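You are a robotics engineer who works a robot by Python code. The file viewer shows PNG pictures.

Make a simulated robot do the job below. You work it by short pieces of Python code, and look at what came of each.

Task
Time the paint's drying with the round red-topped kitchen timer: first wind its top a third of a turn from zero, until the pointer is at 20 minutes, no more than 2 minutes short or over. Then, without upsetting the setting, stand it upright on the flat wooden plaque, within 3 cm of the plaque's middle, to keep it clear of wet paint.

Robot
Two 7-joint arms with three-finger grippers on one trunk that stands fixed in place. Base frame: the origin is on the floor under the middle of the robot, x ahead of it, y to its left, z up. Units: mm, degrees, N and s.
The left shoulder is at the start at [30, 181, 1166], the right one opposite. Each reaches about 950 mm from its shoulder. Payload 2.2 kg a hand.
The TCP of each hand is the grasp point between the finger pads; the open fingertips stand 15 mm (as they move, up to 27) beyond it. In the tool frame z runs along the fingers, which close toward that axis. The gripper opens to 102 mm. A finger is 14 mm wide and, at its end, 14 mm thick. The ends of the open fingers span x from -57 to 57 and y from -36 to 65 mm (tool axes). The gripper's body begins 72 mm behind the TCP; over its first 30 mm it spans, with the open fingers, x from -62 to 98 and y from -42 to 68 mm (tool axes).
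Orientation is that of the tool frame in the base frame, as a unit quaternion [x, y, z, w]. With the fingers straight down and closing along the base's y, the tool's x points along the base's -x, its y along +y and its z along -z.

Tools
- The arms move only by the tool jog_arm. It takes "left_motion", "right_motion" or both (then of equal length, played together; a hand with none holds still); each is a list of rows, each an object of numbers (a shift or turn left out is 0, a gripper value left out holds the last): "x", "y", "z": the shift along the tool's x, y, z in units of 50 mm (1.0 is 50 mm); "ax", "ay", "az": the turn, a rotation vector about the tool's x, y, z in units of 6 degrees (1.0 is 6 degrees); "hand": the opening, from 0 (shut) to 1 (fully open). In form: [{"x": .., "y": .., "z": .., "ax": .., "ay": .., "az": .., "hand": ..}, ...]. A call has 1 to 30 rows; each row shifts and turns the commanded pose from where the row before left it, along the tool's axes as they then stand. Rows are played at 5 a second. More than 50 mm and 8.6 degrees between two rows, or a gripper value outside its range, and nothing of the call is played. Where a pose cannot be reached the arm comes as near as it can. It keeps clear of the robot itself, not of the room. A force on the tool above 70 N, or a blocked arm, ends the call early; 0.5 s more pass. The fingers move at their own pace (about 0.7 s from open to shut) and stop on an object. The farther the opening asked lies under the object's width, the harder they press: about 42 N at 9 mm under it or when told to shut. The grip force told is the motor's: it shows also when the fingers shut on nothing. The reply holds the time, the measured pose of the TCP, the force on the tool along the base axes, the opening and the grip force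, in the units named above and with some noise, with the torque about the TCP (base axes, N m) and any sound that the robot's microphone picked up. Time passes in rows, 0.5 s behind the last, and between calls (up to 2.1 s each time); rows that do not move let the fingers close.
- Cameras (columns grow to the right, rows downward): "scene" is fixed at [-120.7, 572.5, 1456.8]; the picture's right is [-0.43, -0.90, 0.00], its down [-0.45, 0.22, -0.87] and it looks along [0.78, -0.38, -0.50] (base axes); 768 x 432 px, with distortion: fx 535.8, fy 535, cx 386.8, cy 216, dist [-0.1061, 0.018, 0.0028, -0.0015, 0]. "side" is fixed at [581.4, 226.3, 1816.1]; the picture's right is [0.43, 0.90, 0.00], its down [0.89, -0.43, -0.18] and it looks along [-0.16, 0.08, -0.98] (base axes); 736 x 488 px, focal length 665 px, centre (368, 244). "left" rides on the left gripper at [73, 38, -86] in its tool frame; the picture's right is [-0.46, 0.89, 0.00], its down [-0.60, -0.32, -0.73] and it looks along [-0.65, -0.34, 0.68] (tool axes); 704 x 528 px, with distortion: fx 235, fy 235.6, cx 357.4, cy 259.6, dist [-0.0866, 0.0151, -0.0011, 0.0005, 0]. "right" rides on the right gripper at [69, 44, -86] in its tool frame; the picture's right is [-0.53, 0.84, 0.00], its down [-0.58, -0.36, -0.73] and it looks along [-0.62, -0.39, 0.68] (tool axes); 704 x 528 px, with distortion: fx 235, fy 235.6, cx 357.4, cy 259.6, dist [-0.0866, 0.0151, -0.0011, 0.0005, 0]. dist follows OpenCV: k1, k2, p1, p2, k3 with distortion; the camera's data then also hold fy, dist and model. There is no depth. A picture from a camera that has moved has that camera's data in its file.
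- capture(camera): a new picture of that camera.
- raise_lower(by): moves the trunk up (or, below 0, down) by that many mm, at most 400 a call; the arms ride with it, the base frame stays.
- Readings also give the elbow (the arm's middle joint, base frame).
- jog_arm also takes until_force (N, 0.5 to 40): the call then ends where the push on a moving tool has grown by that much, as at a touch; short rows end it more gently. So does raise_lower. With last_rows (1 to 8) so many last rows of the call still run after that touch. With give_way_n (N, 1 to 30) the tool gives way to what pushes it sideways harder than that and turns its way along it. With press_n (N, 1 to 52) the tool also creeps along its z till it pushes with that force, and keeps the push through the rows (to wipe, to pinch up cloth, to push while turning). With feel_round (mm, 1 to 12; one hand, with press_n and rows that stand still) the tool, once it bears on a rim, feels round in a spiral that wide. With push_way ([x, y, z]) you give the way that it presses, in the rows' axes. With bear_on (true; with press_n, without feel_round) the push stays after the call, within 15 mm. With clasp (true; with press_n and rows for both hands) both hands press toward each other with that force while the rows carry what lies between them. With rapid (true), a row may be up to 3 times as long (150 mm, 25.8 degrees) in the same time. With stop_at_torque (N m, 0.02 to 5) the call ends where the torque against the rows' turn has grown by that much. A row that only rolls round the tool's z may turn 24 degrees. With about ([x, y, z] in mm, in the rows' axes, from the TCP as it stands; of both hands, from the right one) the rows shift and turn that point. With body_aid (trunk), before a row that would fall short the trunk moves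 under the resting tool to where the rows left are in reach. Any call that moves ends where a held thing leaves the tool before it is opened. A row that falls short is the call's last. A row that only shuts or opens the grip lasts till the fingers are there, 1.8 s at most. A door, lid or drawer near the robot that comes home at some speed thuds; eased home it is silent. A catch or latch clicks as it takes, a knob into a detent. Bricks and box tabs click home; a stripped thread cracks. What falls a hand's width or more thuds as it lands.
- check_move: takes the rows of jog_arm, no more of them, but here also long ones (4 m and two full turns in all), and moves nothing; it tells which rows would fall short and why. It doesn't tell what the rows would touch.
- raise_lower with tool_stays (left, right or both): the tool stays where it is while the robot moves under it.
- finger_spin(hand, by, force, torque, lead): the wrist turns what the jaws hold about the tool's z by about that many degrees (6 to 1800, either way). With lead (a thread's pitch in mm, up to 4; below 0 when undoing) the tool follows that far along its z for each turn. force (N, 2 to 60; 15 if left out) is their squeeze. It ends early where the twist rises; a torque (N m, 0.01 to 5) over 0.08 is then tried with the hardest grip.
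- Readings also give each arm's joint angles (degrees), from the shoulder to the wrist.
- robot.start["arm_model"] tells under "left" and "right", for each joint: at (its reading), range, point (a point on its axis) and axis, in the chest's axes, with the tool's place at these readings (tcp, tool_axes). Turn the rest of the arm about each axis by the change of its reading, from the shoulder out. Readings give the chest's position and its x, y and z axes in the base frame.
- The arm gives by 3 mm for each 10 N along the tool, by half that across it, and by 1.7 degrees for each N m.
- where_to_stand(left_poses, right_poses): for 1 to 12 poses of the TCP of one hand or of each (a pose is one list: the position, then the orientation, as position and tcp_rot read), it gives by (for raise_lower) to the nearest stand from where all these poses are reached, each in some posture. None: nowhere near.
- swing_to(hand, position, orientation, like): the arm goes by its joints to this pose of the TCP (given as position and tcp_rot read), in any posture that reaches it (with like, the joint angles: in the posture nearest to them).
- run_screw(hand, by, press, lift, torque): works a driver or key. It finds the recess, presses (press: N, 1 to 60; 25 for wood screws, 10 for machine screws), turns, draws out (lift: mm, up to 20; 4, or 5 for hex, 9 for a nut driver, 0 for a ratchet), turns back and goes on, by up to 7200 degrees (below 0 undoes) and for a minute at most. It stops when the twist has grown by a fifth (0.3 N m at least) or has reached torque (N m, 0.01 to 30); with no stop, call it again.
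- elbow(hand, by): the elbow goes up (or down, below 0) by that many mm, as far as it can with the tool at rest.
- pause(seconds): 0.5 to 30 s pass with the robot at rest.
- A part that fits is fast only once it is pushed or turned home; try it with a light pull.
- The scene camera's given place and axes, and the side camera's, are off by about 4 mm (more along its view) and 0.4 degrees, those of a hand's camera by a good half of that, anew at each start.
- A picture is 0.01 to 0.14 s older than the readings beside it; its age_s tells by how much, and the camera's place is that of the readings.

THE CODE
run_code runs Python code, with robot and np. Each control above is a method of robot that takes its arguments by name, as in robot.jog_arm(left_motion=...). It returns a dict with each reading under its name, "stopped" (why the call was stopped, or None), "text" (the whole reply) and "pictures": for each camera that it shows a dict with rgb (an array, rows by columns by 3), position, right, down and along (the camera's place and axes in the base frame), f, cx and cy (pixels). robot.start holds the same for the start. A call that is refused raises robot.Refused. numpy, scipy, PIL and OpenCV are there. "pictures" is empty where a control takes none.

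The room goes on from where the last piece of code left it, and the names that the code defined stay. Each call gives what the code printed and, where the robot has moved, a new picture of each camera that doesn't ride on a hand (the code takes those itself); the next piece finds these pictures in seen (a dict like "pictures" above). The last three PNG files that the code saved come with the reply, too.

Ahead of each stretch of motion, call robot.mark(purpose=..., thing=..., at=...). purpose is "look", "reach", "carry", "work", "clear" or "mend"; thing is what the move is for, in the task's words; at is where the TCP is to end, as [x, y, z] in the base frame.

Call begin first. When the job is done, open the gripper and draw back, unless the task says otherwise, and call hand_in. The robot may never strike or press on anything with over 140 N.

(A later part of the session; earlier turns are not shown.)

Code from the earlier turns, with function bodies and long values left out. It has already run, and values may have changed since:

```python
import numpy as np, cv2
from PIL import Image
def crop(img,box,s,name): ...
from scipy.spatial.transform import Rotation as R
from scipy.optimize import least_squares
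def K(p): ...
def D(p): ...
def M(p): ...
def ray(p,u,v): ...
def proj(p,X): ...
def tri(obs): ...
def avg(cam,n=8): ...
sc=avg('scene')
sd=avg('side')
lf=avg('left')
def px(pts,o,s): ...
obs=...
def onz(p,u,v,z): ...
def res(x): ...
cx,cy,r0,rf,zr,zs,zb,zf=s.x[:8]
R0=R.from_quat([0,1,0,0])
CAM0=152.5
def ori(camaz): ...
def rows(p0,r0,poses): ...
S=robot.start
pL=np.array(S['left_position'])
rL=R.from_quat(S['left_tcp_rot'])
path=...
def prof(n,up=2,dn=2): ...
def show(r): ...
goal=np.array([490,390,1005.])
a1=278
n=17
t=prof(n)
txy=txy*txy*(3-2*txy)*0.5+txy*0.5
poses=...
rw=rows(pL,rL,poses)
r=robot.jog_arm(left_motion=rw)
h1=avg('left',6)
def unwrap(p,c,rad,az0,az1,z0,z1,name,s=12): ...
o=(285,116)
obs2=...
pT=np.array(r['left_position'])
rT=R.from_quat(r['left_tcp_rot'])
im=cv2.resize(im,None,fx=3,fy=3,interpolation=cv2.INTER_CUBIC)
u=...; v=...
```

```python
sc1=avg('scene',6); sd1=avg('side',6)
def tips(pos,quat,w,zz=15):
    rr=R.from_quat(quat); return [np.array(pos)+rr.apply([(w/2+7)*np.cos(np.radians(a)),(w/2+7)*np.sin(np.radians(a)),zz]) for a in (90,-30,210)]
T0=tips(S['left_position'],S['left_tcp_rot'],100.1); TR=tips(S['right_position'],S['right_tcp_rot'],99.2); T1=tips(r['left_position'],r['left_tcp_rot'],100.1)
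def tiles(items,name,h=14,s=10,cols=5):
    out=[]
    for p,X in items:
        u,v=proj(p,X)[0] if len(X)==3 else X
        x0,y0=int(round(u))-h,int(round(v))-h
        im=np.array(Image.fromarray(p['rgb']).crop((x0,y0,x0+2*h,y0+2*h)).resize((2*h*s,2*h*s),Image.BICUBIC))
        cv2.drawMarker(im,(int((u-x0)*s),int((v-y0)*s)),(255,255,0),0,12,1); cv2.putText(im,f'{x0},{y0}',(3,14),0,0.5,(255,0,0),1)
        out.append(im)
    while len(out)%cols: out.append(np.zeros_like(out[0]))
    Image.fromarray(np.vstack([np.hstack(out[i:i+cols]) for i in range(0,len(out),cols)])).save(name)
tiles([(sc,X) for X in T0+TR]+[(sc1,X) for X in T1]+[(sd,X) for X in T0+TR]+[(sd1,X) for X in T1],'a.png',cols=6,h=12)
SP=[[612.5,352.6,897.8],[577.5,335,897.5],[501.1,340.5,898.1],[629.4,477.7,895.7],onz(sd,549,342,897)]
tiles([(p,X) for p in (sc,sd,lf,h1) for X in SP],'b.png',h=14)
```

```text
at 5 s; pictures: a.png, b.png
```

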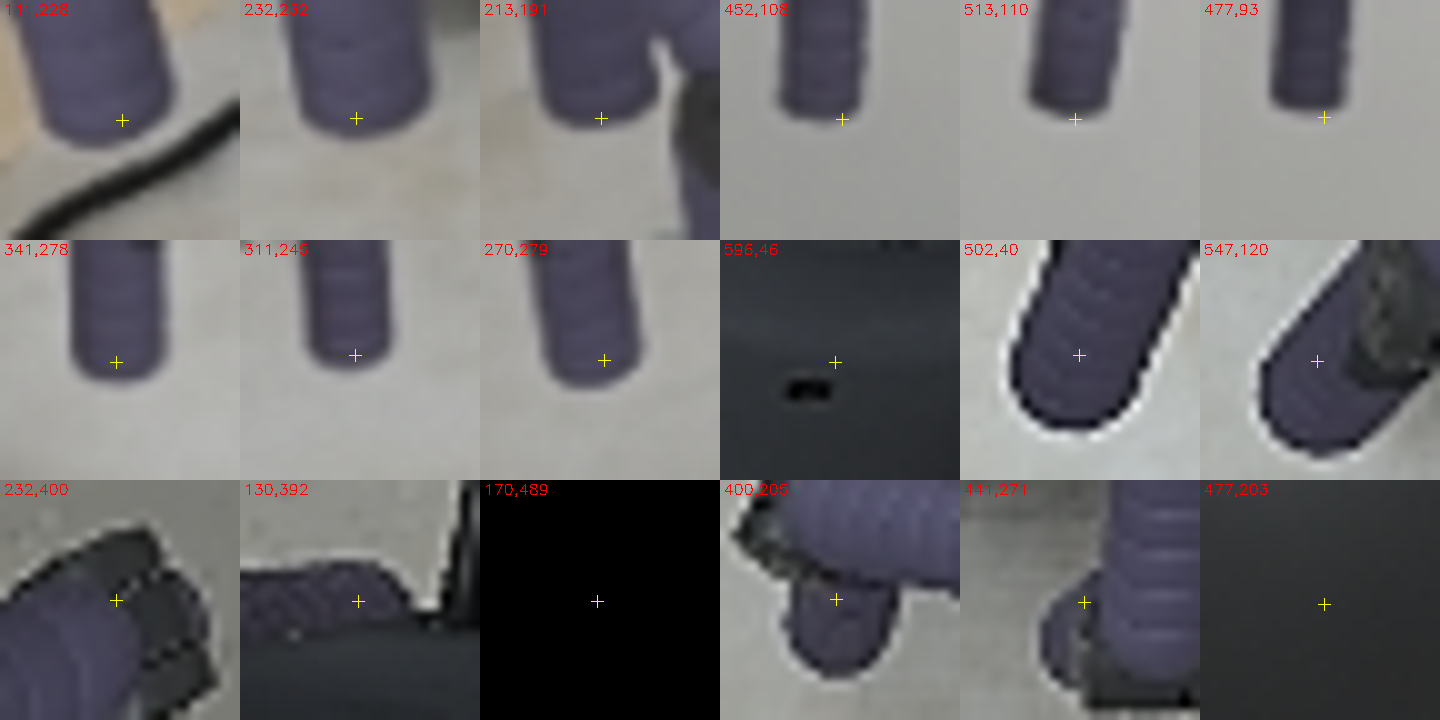

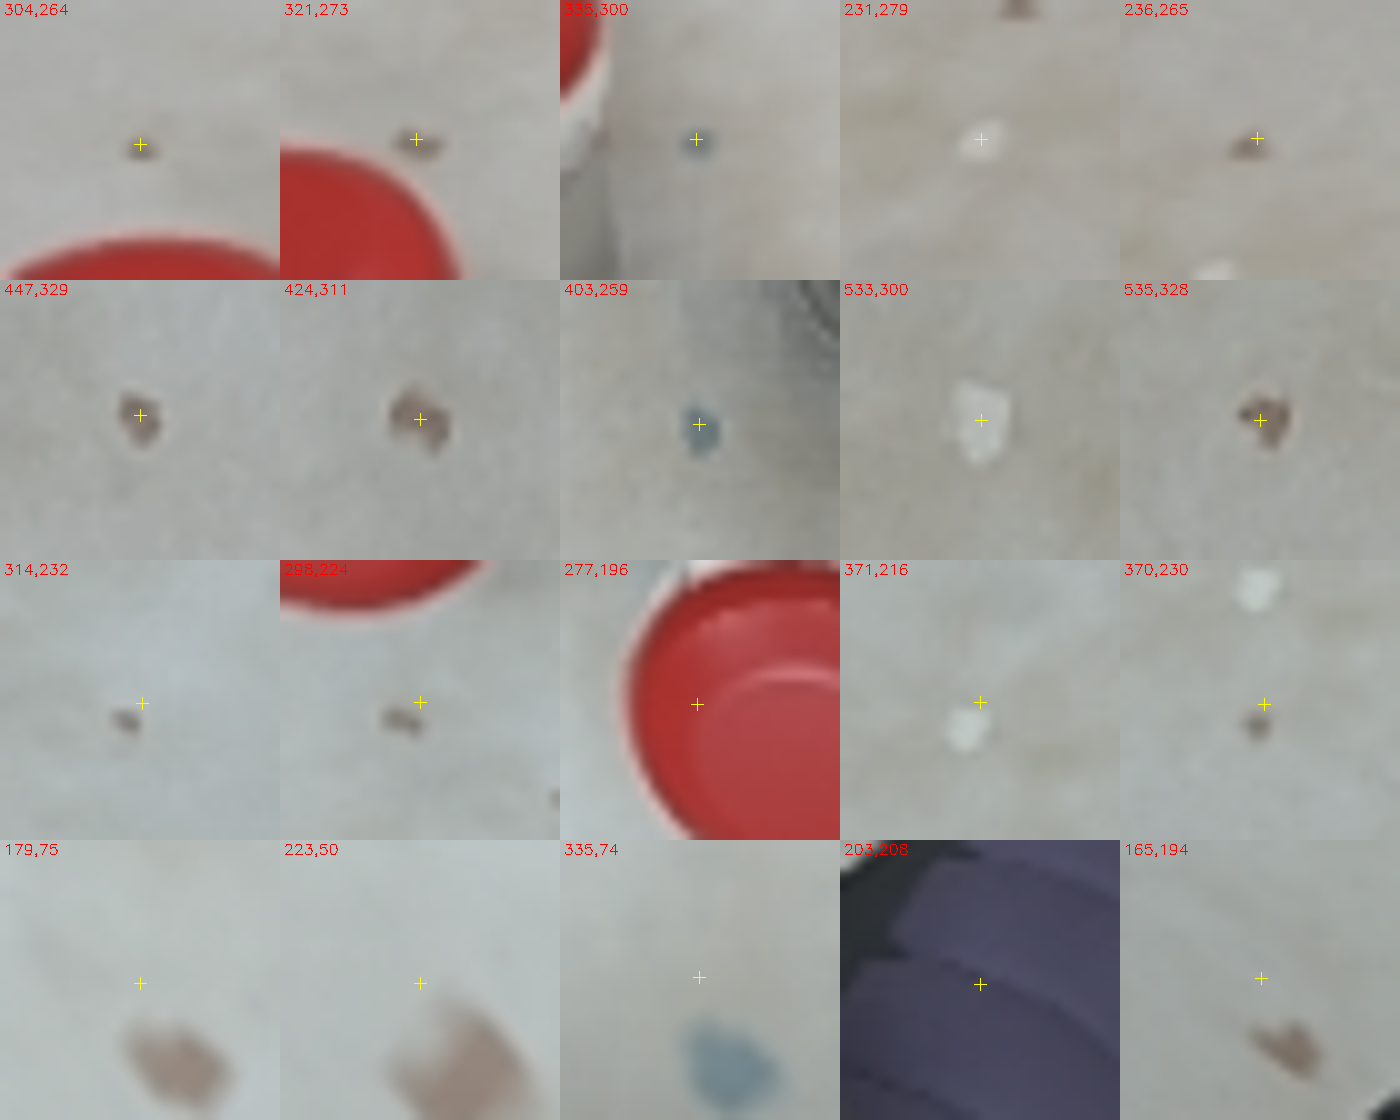

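```python
spk={'sc':{0:(318.1,279.0),1:(334.8,287.6),2:(348.9,314.4),3:(245.2,293.1),4:(248.9,279.9)},
'sd':{0:(461.0,342.9),1:(438.0,325.0),2:(417.1,274.0),3:(547.2,314.1),4:(549.8,341.8)},
'lf':{0:(326.6,248.1),1:(310.3,240.0),3:(383.8,232.9),4:(383.7,246.7)},
'h1':{0:(196.8,97.6),1:(241.3,73.5),2:(352.0,97.0),4:(182.2,214.9)}}
tipobs=[('sc',0,0,(152.0,239.2)),('sc',0,1,(244.8,242.4)),('sc',0,2,(225.1,200.9)),('sc',1,0,(462.1,118.7)),('sc',1,1,(524.0,120.2)),('sc',1,2,(487.9,102.9)),
('sc',2,0,(352.9,289.3)),('sc',2,1,(322.0,255.4)),('sc',2,2,(281.4,290.3)),('sd',0,1,(513.5,52.5)),('sd',0,2,(559.4,135.0)),('sd',2,0,(411.6,219.5)),('sd',2,1,(454,286.8))]
hands=[(S['left_position'],S['left_tcp_rot'],100.1),(S['right_position'],S['right_tcp_rot'],99.2),(r['left_position'],r['left_tcp_rot'],100.1)]
def adj(p,e):
    q=dict(p); m=M(p); q['position']=np.array(p['position'])+m.T@e[:3]
    m2=R.from_rotvec(np.radians(e[3:6])).as_matrix().T@m
    q['right'],q['down'],q['along']=m2; return q
name={id(sc):'sc',id(sd):'sd',id(lf):'lf',id(h1):'h1'}
def cams(x): return {'sc':adj(sc,x[0:6]),'sd':adj(sd,x[6:12]),'lf':adj(lf,x[12:18]),'h1':adj(h1,x[12:18])}
def res(x):
    C=cams(x); out=[]
    sig=np.array([3,3,5,.3,.3,.3]); out+=list(x[0:6]/sig)+list(x[6:12]/sig)+list(x[12:18]/(sig*0.6))
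    cx,cy,rr,rf,zr,zs,zb,zf=x[18:26]; sp=x[26:36].reshape(5,2); tz=x[36]; out.append((tz-14)/1)
    for c,dct in spk.items():
        for i,uv in dct.items(): out+=list((proj(C[c],[*sp[i],zb])[0]-uv)/0.4)
    for c,h,i,uv in tipobs:
        out+=list((proj(C[c],tips(*hands[h],zz=tz)[i])[0]-uv)/0.9)
    for p,k,pts in obs+obs2:
        z={'red':zr,'seam':zs,'bot':zb,'flat':zf}[k]; ra=rf if k=='flat' else rr
        for u,v in pts: out.append((np.linalg.norm(onz(C[name[id(p)]],u,v,z)[:2]-[cx,cy])-ra)/(1.0 if k in('red','seam') else 1.6))
    return np.array(out)
x0=np.r_[np.zeros(18),490,392,31,19,947,931,898,958,np.array([q[:2] for q in SP]).ravel(),14]
s=least_squares(res,x0); X=s.x; sg=np.sqrt(np.diag(np.linalg.inv(s.jac.T@s.jac)))
np.set_printoptions(suppress=True,linewidth=150)
print(X[:18].reshape(3,6).round(2));print(X[18:26].round(1),sg[18:26].round(1),X[36],2*s.cost,len(s.fun))
C=cams(X)
PL=np.array([tri([(C['sc'],*a),(C['sd'],*b)])[0] for a,b in [((380.3,237.3),(383.5,437)),((366,262.8),(401.7,372)),((441.5,275),(302.7,341.8)),((451,247.3),(283,406.7))]]);print(PL,PL.mean(0))
unwrap(C['h1'],X[18:20],X[20],215,345,905,958,'a.png');
```

```text
[[-1.9   2.21 -0.09  0.14  0.19  0.32]
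 [ 1.61 -0.85  2.97  0.24 -0.11  0.09]
 [ 1.01 -2.83 -0.53  0.24  0.01 -0.05]]
[486.3 393.1  30.3  18.8 950.3 934.2 900.9 962.5] [0.4 0.3 0.3 0.4 1.2 1.3 1.3 1.3] 13.092519399378183 40.84814587142188 160
[[672.  204.  909.3]
 [607.4 262.9 907.9]
 [513.9 161.1 909. ]
 [579.5 101.7 910.6]] [593.2   182.425 909.2  ]
at 5 s; pictures: a.png
```

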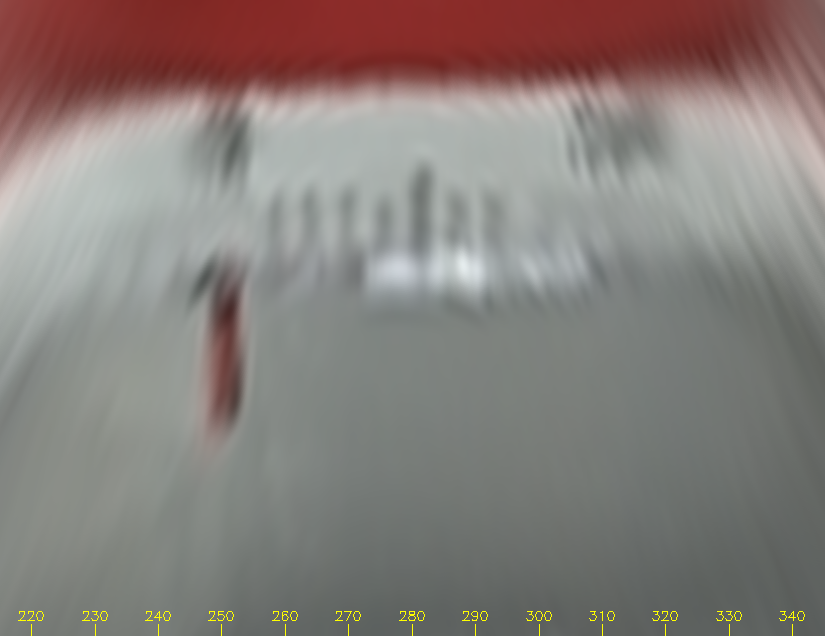

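```python
TC=X[18:20].copy(); E=X[12:18].copy(); Esc=X[0:6].copy(); Esd=X[6:12].copy()
p0=np.array(r['left_position']); a2=332; goal=np.array([TC[0],TC[1],963.])
n=8;t=prof(n,1,2)
poses=[(np.r_[p0[:2]+(goal[:2]-p0[:2])*min(1,t[i]*2),p0[2]+(goal[2]-p0[2])*t[i]],ori(a1+(a2-a1)*t[i]),1-0.25*t[i]) for i in range(n)]
poses+=[(goal,ori(a2),0.45)]
rw=rows(p0,ori(a1),poses)
print(max(abs(x['az'])*6 for x in rw), robot.check_move(left_motion=rw)['text'])
robot.mark(purpose='reach',thing='red top of the kitchen timer',at=goal.round().tolist())
r=robot.jog_arm(left_motion=rw); show(r)
h2=adj(avg('left',6),E); Image.fromarray(h2['rgb']).save('l.png')
unwrap(h2,TC,30.3,270,395,905,958,'a.png')
s2=avg('scene',6); crop(s2['rgb'],(275,255,365,350),10,'b.png')
```

```text
8.307692307692335 every row is in reach
t: 7.4
left_position: [486.7, 393.7, 963.2]
left_tcp_rot: [1.0, -0.002, -0.001, 0.001]
left_wrist_force: [-0.8, -0.2, 0.6]
left_torque: [0.04, -0.01, 0.03]
left_gripper_width: 58.1
left_grip_force: 42.0
left_joint angles: [22.5, 4.2, 49.2, 71.7, -24.6, 49.5, 172.5]
left_elbow: [202.1, 342.0, 1393.6]
right_position: [571.6, 42.0, 1177.3]
right_tcp_rot: [0.0, 1.0, 0.0, -0.001]
right_wrist_force: [-0.2, -0.4, -0.1]
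right_torque: [0.03, -0.02, 0.0]
right_gripper_width: 99.2
right_grip_force: 0.1
right_joint angles: [-28.5, 40.7, 3.3, 68.8, -18.0, 77.7, 33.9]
right_elbow: [276.6, -143.5, 1447.3]
left joints allow a turn about the tool's z of: [350.0, 0.0]
trunk travel left (down, up): [-250.0, 290.0]
chest position: [3.0, 0.8, 1163.9]
chest axes: [[1.0, 0.0, -0.0031], [0.0, 1.0, -0.0013], [0.0031, 0.0013, 1.0]]
at 7 s; pictures: scene, side, l.png, a.png, b.png
```

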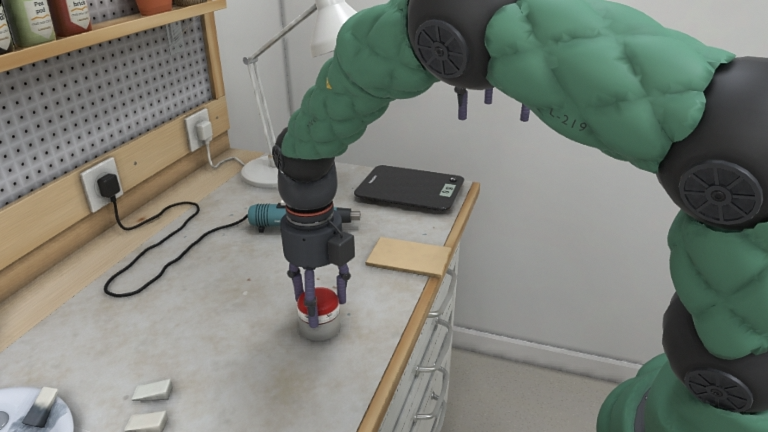

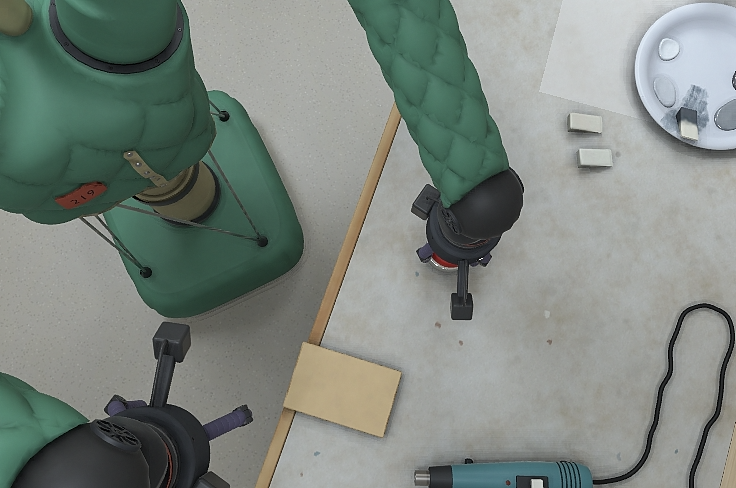

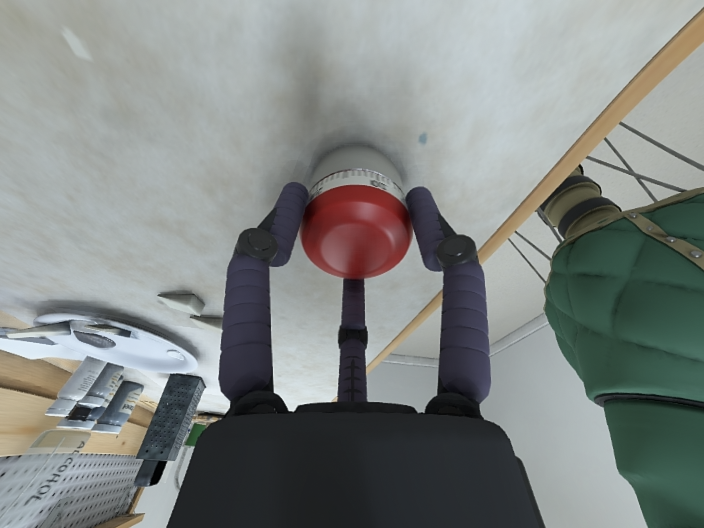

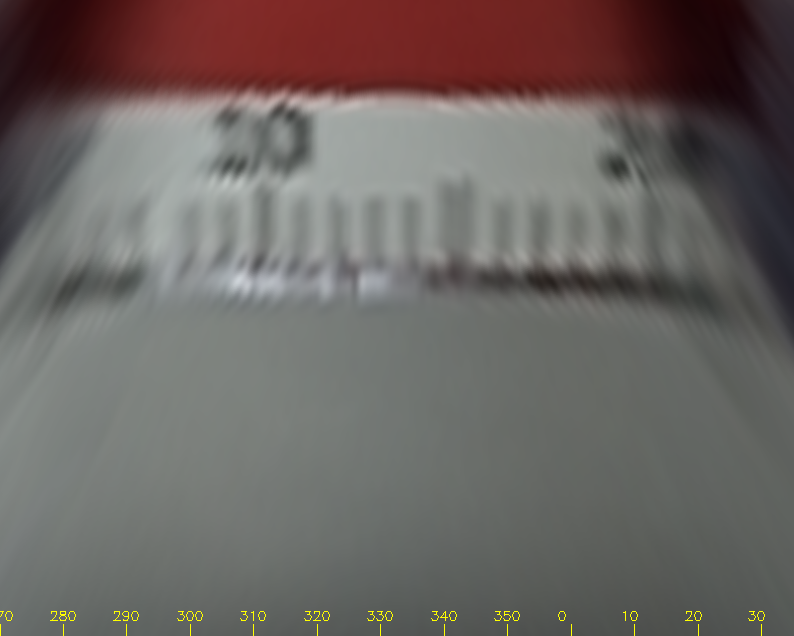

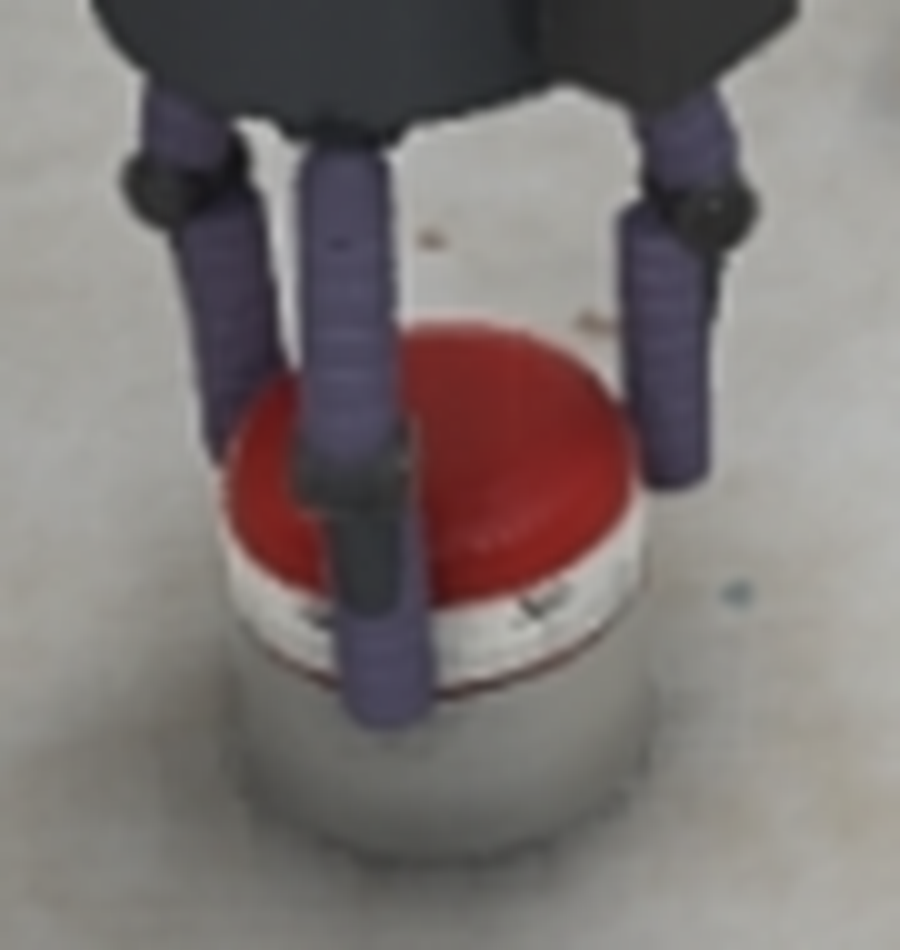

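```python
s2a=adj(s2,Esc)
pT=np.array(r['left_position'])
for az,rad,uv in [(152,41.5,(313.5,327.8)),(272,36,(342.3,302.2))]:
    xy=pT[:2]+rad*np.array([np.cos(np.radians(az)),np.sin(np.radians(az))])
    f=least_squares(lambda z:proj(s2a,[*xy,z[0]])[0]-uv,[940]);print(f.x,f.fun)
print(robot.check_move(left_motion=[{'az':122/6}])['text'])
```

```text
[938.40862481] [ 0.72453552 -0.07043257]
[937.78551408] [-1.89119778  0.11475772]
every row is in reach
at 7 s; pictures: scene, side
```

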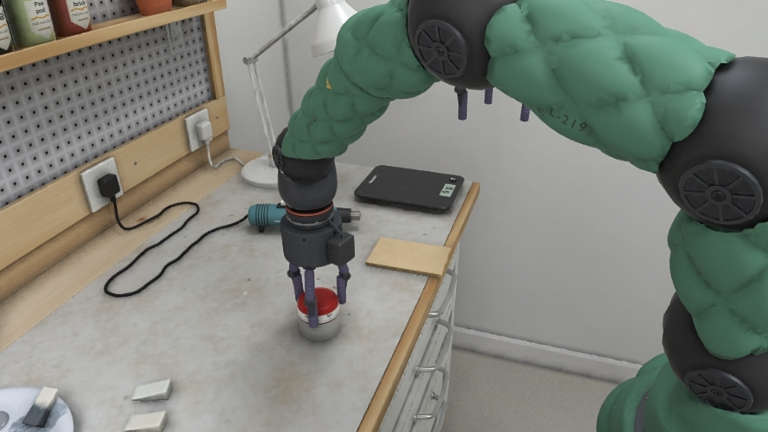

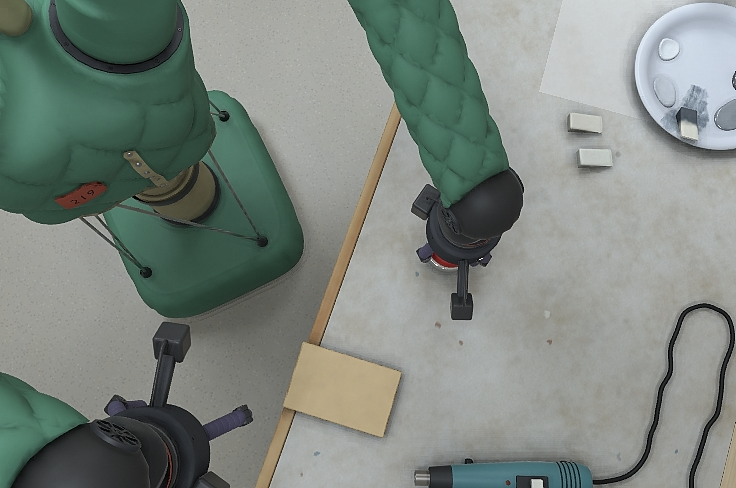

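```python
t=prof(15,2,2); d=np.diff(np.r_[0,t])*122
rw=[{'z':0.0}]*3+[{'az':float(a/6)} for a in d]
robot.mark(purpose='work',thing='red top of the kitchen timer',at=goal.round().tolist())
r=robot.jog_arm(left_motion=rw,press_n=20,stop_at_torque=0.7); show(r)
h3=adj(avg('left',6),E); Image.fromarray(h3['rgb']).save('l.png')
unwrap(h3,np.array(r['left_position'][:2]),30.3,150,275,905,958,'a.png')
crop(h3['rgb'],(290,135,430,235),8,'b.png')
```

```text
t: 11.5
left_position: [487.0, 394.1, 963.1]
left_tcp_rot: [-0.482, 0.876, 0.0, 0.0]
left_wrist_force: [-4.3, -0.7, 20.1]
left_torque: [-0.1, 0.17, 0.03]
left_gripper_width: 58.1
left_grip_force: 42.2
left_joint angles: [22.6, 9.4, 39.2, 78.9, -25.5, 47.3, 51.8]
left_elbow: [209.3, 347.4, 1404.6]
right_position: [572.5, 41.4, 1177.5]
right_tcp_rot: [0.0, 1.0, 0.0, -0.001]
right_wrist_force: [-0.3, 0.3, 0.4]
right_torque: [0.03, -0.01, -0.03]
right_gripper_width: 99.2
right_grip_force: 0.1
right_joint angles: [-28.4, 41.0, 3.3, 68.5, -18.0, 77.8, 33.8]
right_elbow: [278.7, -138.0, 1442.6]
left joints allow a turn about the tool's z of: [220.0, -120.0]
trunk travel left (down, up): [-250.0, 290.0]
chest position: [2.2, -0.5, 1164.4]
chest axes: [[1.0, 0.0, -0.0016], [0.0, 1.0, -0.0003], [0.0016, 0.0003, 1.0]]
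at 12 s; pictures: scene, side, l.png, a.png, b.png
```

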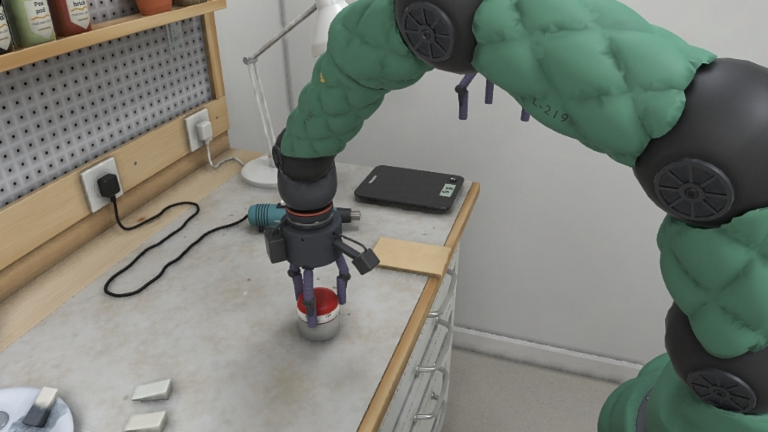

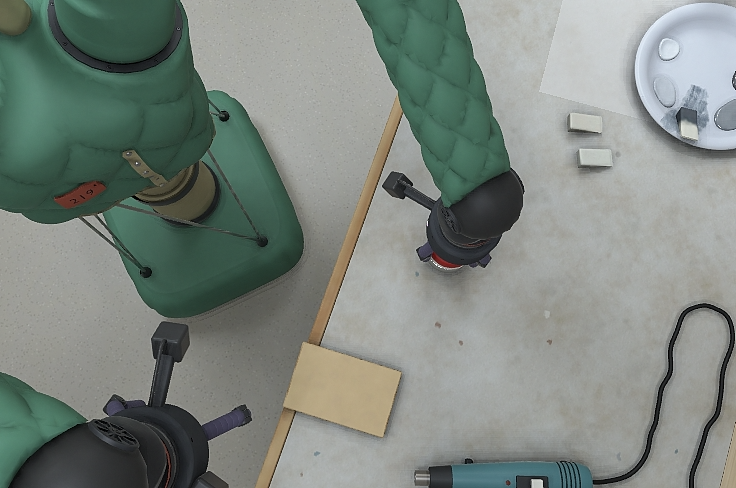

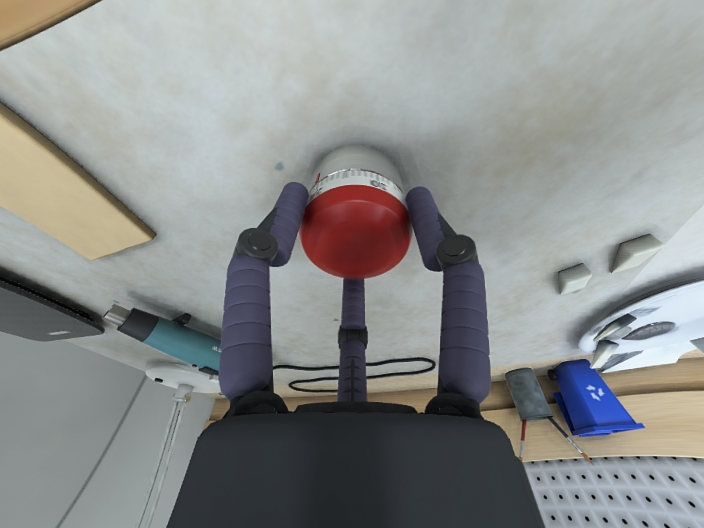

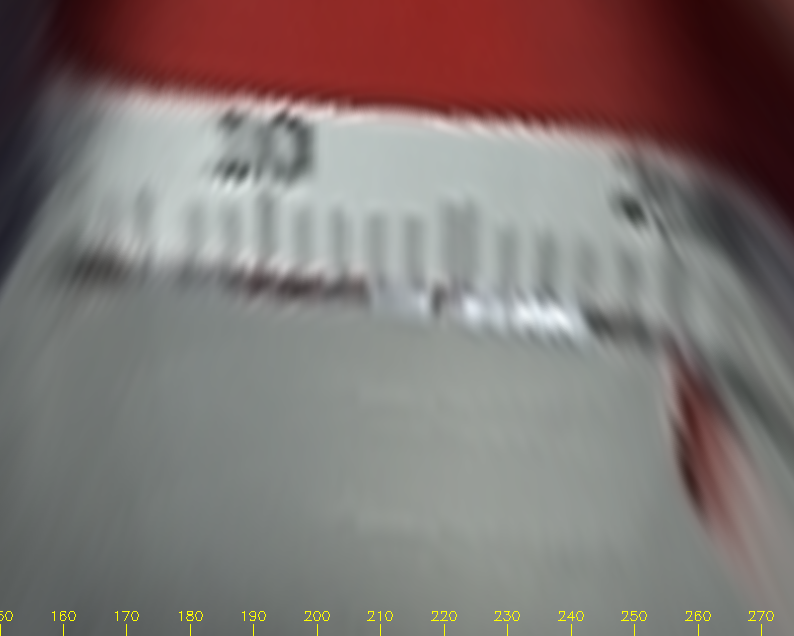

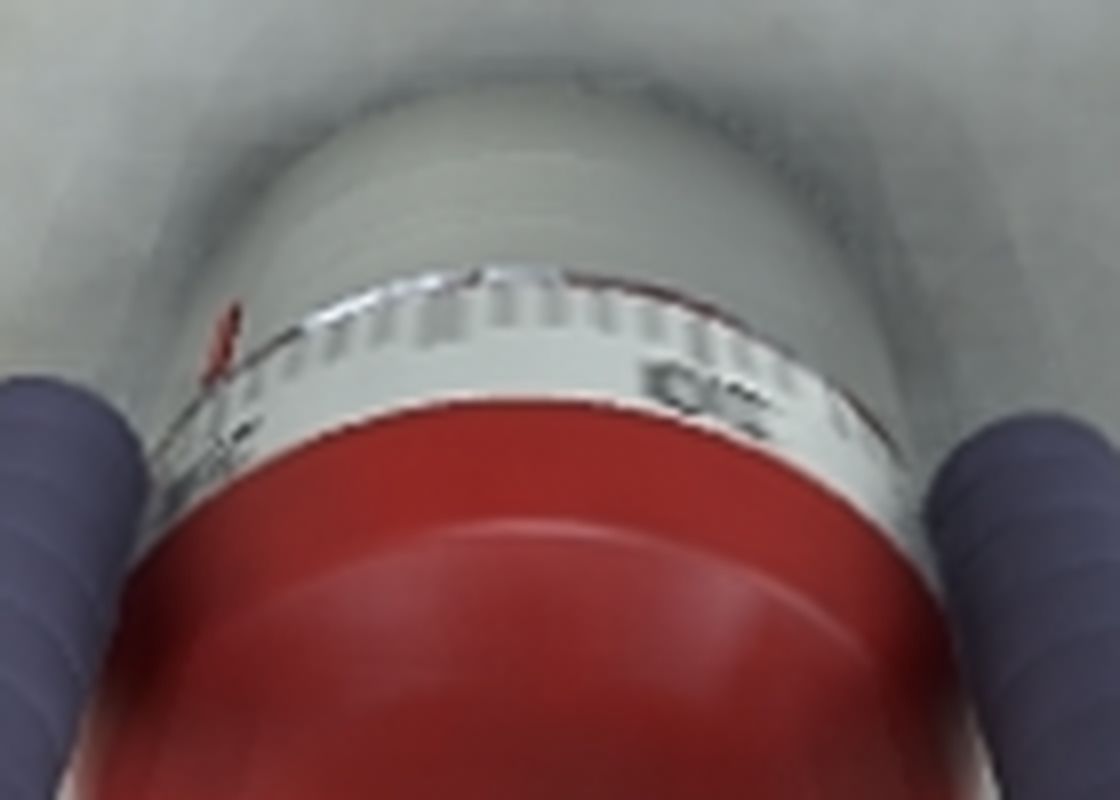

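```python
print(onz(h3,155.5,235,909),onz(h3,92,260,909),PL[1],PL[0])
PC=PL.mean(0)[:2]
p0=np.array(r['left_position']); rc=ori(210)
n=12; u=np.arange(1,n+1)/n
sxy=np.clip((u-0.12)/(0.92-0.12),0,1); sxy=sxy*sxy*(3-2*sxy)
zz=np.interp(u,[0,1/12,2/12,3/12,4/12,7/12,9/12,1],[0,12,28,39,44,44,36,24])
poses=[(np.r_[p0[:2]+(PC-p0[:2])*sxy[i],p0[2]+zz[i]],rc) for i in range(n)]
rw=rows(p0,rc,poses)
chk=robot.check_move(left_motion=rw)['text']; print(chk, max(np.linalg.norm([x['x'],x['y'],x['z']]) for x in rw))
if chk.startswith('every row'):
    robot.mark(purpose='carry',thing='kitchen timer to the wooden plaque',at=[round(PC[0]),round(PC[1]),971])
    r=robot.jog_arm(left_motion=rw); show(r)
    h4=adj(avg('left',4),E); Image.fromarray(h4['rgb']).save('l.png')
    crop(h4['rgb'],(290,135,430,235),8,'b.png')
```

```text
[599.24170492 266.68449416 909.        ] [670.27736876 204.86102746 909.        ] [607.4 262.9 907.9] [672.  204.  909.3]
every row is in reach 0.735221177743944
t: 14.3
left_position: [594.2, 181.9, 976.6]
left_tcp_rot: [-0.482, 0.876, 0.0, -0.001]
left_wrist_force: [-0.8, -0.3, -2.2]
left_torque: [0.0, -0.01, 0.0]
left_gripper_width: 58.1
left_grip_force: 41.7
left_joint angles: [-1.6, 25.5, 36.7, 65.6, -24.7, 55.3, 73.9]
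left_elbow: [293.6, 252.8, 1374.9]
right_position: [573.1, 42.8, 1176.9]
right_tcp_rot: [0.0, 1.0, 0.0, -0.001]
right_wrist_force: [-0.5, -0.7, 0.0]
right_torque: [0.01, -0.04, -0.02]
right_gripper_width: 99.2
right_grip_force: 0.1
right_joint angles: [-28.5, 40.6, 3.3, 68.9, -18.0, 77.7, 34.0]
right_elbow: [273.8, -140.4, 1446.9]
left joints allow a turn about the tool's z of: [240.0, -100.0]
trunk travel left (down, up): [-250.0, 290.0]
chest position: [5.1, -0.8, 1163.4]
chest axes: [[1.0, 0.0, -0.0039], [0.0, 1.0, -0.0008], [0.0039, 0.0008, 1.0]]
at 14 s; pictures: scene, side, l.png, b.png
```

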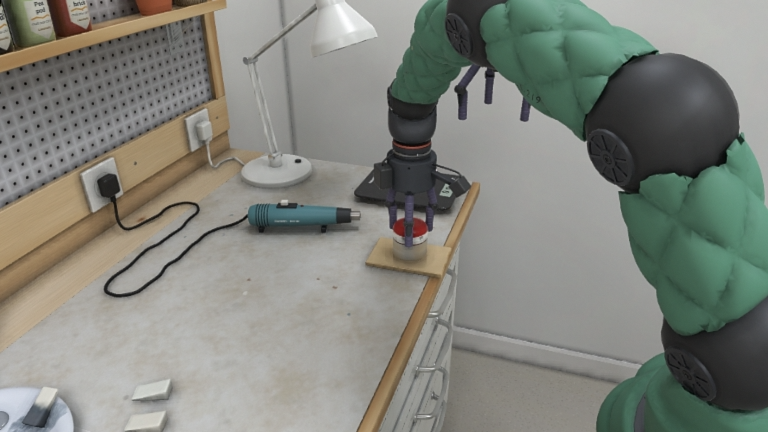

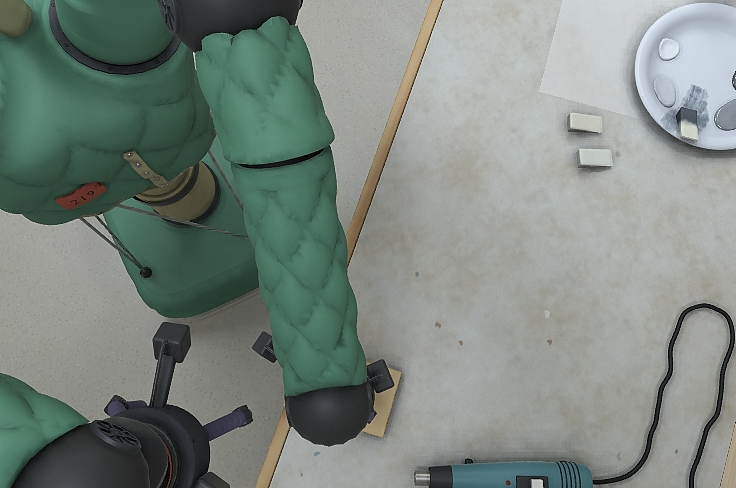

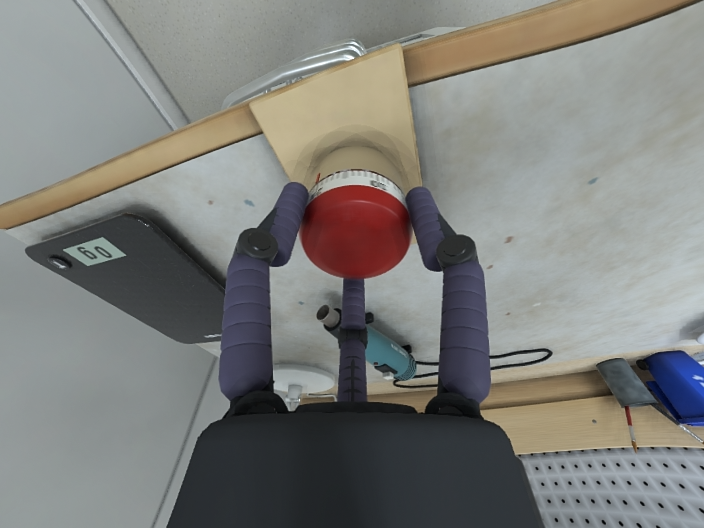

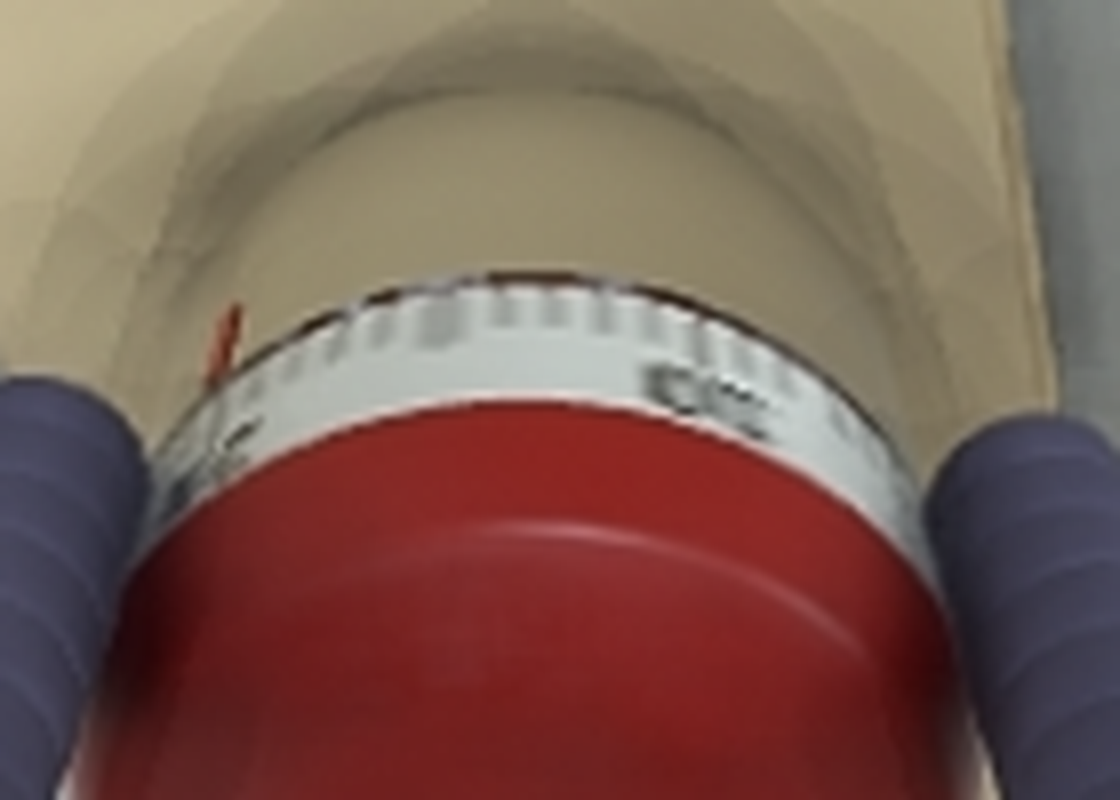

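```python
print(onz(h4,401,43,909),onz(h4,249,103,909),PL[2],PL[3])
robot.mark(purpose='carry',thing='kitchen timer onto the wooden plaque',at=[594,182,971])
r=robot.jog_arm(left_motion=[{'z':2/50}]*6,until_force=3); show(r); print(r['stopped'])
```

```text
[513.17288921 162.65465962 909.        ] [577.43985256 102.83676015 909.        ] [513.9 161.1 909. ] [579.5 101.7 910.6]
t: 15.7
left_position: [594.3, 182.3, 972.4]
left_tcp_rot: [-0.482, 0.876, -0.001, 0.0]
left_wrist_force: [0.4, -0.9, 0.3]
left_torque: [-0.01, -0.09, -0.04]
left_gripper_width: 58.1
left_grip_force: 42.4
left_joint angles: [-1.4, 25.7, 37.0, 65.6, -24.9, 54.6, 74.0]
left_elbow: [295.4, 249.9, 1374.2]
right_position: [573.3, 42.8, 1176.7]
right_tcp_rot: [0.0, 1.0, 0.0, -0.001]
right_wrist_force: [0.4, 0.1, -0.2]
right_torque: [0.05, -0.04, 0.02]
right_gripper_width: 99.2
right_grip_force: 0.0
right_joint angles: [-28.5, 40.6, 3.3, 68.8, -18.0, 77.7, 34.0]
right_elbow: [273.8, -140.4, 1446.9]
left joints allow a turn about the tool's z of: [240.0, -100.0]
trunk travel left (down, up): [-250.0, 290.0]
chest position: [5.0, -0.9, 1163.4]
chest axes: [[1.0, 0.0, -0.0038], [0.0, 1.0, -0.0008], [0.0038, 0.0008, 1.0]]
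stopped in row 5 (left hand): the force on the tool changed by as much as was asked; the commanded pose now lies on the row's line, as far along as the tool got
stopped in row 5 (left hand): the force on the tool changed by as much as was asked; the commanded pose now lies on the row's line, as far along as the tool got
at 16 s; pictures: scene, side
```

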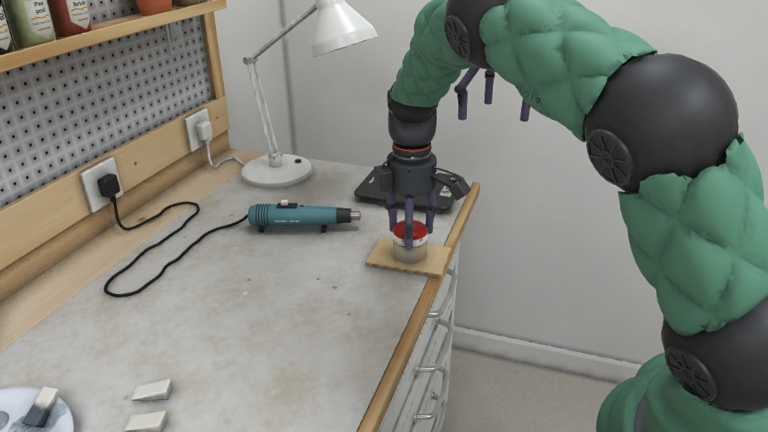

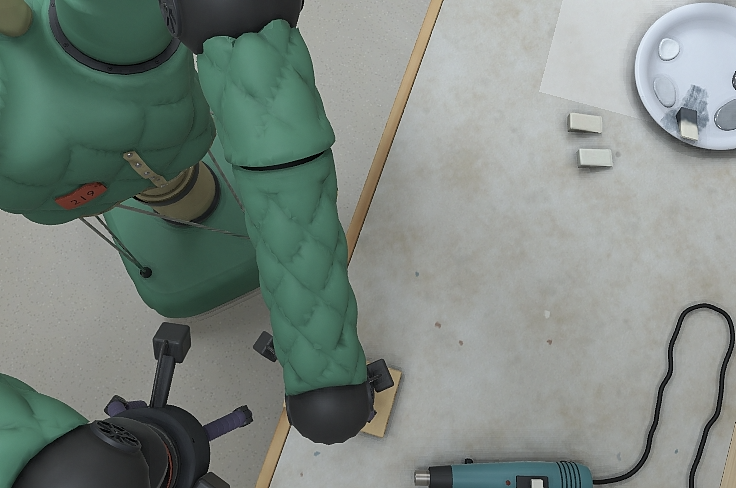

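```python
robot.mark(purpose='clear',thing='kitchen timer',at=[555,250,1075])
r=robot.jog_arm(left_motion=[{'hand':1.0}]); show(r)
h5=adj(avg('left',6),E); Image.fromarray(h5['rgb']).save('l.png')
crop(h5['rgb'],(290,135,430,235),8,'b.png')
```

```text
t: 16.7
left_position: [594.6, 182.7, 972.7]
left_tcp_rot: [-0.482, 0.876, -0.001, -0.001]
left_wrist_force: [0.3, -0.5, -0.3]
left_mean force: [-0.19, 0.03, -0.04]
left_torque: [-0.02, -0.04, 0.01]
left_gripper_width: 99.6
left_grip_force: 0.0
left_joint angles: [-1.4, 25.8, 36.9, 65.5, -24.7, 54.8, 73.8]
left_elbow: [295.4, 249.9, 1374.2]
right_position: [573.1, 42.8, 1176.8]
right_tcp_rot: [0.0, 1.0, 0.0, -0.001]
right_wrist_force: [0.0, 0.0, -0.6]
right_mean force: [0.28, -0.12, -0.13]
right_torque: [0.02, 0.03, -0.03]
right_gripper_width: 99.2
right_grip_force: 0.1
right_joint angles: [-28.5, 40.6, 3.3, 68.8, -18.0, 77.7, 34.0]
right_elbow: [273.8, -140.4, 1446.9]
left joints allow a turn about the tool's z of: [240.0, -100.0]
trunk travel left (down, up): [-250.0, 290.0]
chest position: [4.9, -0.9, 1163.4]
chest axes: [[1.0, 0.0, -0.0037], [0.0, 1.0, -0.0008], [0.0037, 0.0008, 1.0]]
at 17 s; pictures: scene, side, l.png, b.png
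```

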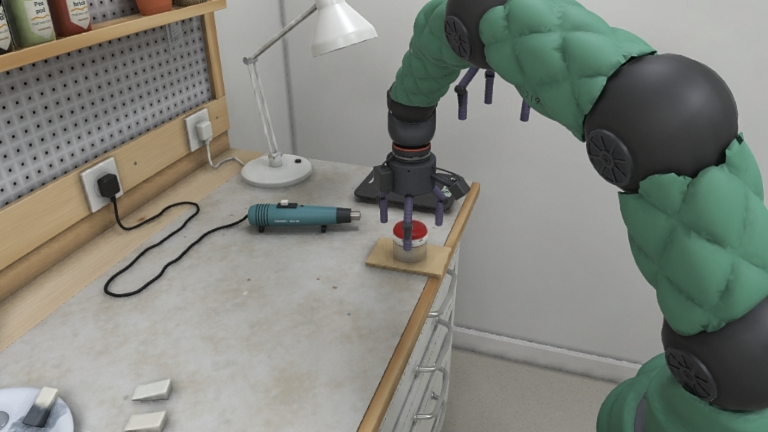

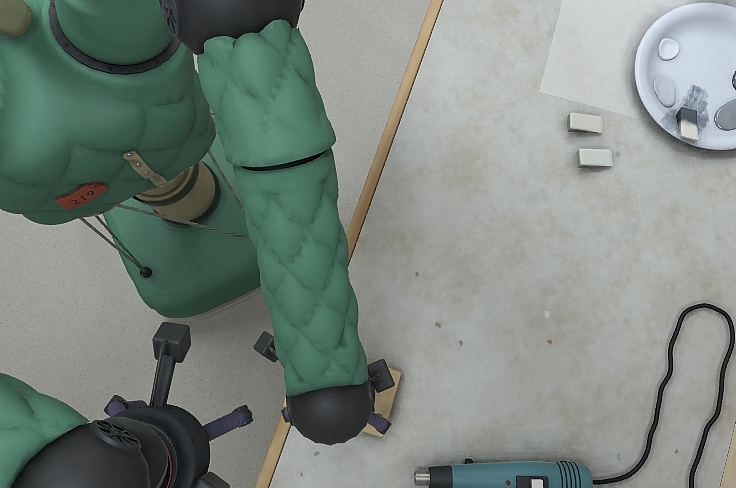

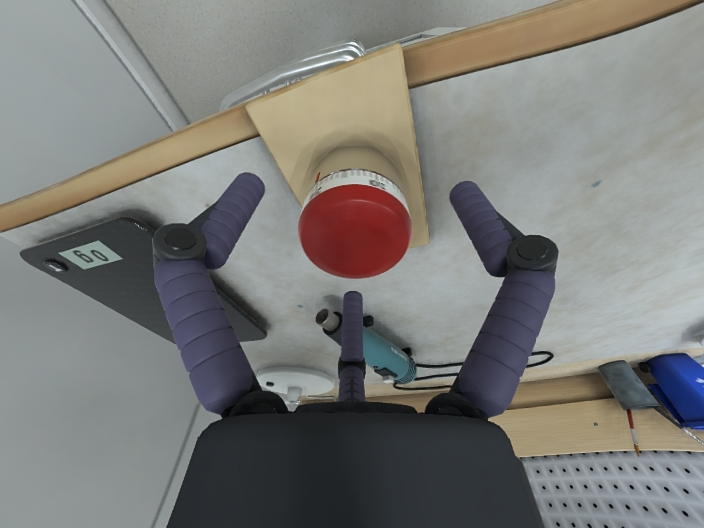

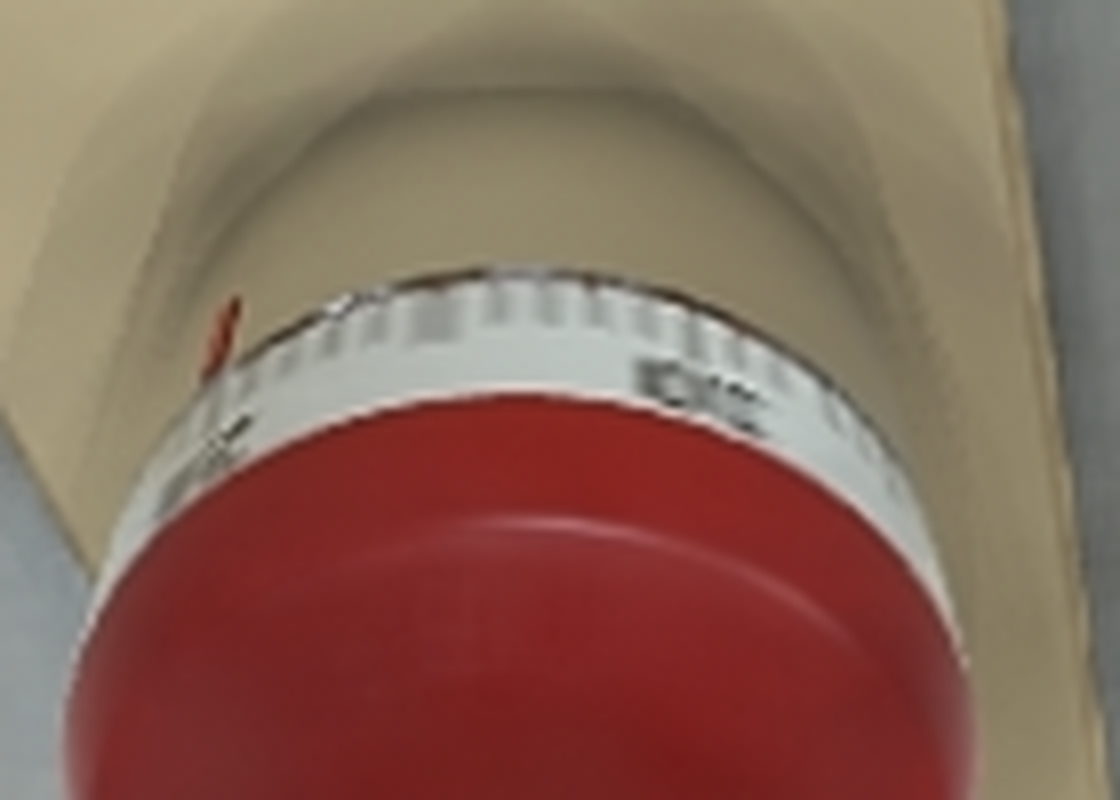

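```python
p0=np.array(r['left_position']); end=np.array([555,260,1075.])
zz=[12,34,58,78,92,100,102]; ss=[0,0,0.12,0.38,0.68,0.9,1]
poses=[(np.r_[p0[:2]+(end[:2]-p0[:2])*s_,p0[2]+z_],rc) for z_,s_ in zip(zz,ss)]
rw=rows(p0,rc,poses)
chk=robot.check_move(left_motion=rw)['text']; print(chk)
if chk.startswith('every row'):
    robot.mark(purpose='clear',thing='kitchen timer',at=end.tolist())
    r=robot.jog_arm(left_motion=rw); show(r)
    s6=adj(avg('scene',6),Esc); d6=adj(avg('side',6),Esd); h6=adj(avg('left',6),E)
    crop(s6['rgb'],(355,205,465,290),8,'a.png'); crop(d6['rgb'],(270,325,420,450),6,'b.png'); Image.fromarray(h6['rgb']).save('l.png')
    im=d6['rgb'].astype(int); m=(im[...,0]-im[...,1]>60)&(im[...,0]-im[...,2]>60); m[:340]=0; m[440:]=0; m[:,:290]=0; m[:,410:]=0
    vv,uu=np.nonzero(m); c=onz(d6,uu.mean()+.5,vv.mean()+.5,963); print(m.sum(),c,np.linalg.norm(c[:2]-PC))
```

```text
every row is in reach
t: 18.6
left_position: [554.2, 259.0, 1074.9]
left_tcp_rot: [-0.48, 0.877, -0.001, -0.001]
left_wrist_force: [0.3, 0.2, 0.4]
left_torque: [-0.04, 0.01, 0.02]
left_gripper_width: 99.6
left_grip_force: 0.0
left_joint angles: [2.6, 11.8, 33.5, 72.9, -22.5, 62.7, 65.5]
left_elbow: [228.7, 288.2, 1432.0]
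right_position: [573.1, 43.1, 1176.8]
right_tcp_rot: [0.0, 1.0, 0.0, -0.001]
right_wrist_force: [0.4, 0.0, -0.3]
right_torque: [0.01, 0.01, -0.02]
right_gripper_width: 99.2
right_grip_force: 0.1
right_joint angles: [-28.5, 40.7, 3.3, 68.7, -18.0, 77.7, 33.9]
right_elbow: [274.0, -142.0, 1445.0]
left joints allow a turn about the tool's z of: [240.0, -100.0]
trunk travel left (down, up): [-250.0, 290.0]
chest position: [4.2, 1.6, 1164.5]
chest axes: [[1.0, -0.0001, -0.0033], [0.0001, 1.0, -0.0011], [0.0033, 0.0011, 1.0]]
1828 [593.33286554 182.01643042 963.        ] 0.4296304856986604
at 19 s; pictures: scene, side, a.png, b.png, l.png
```

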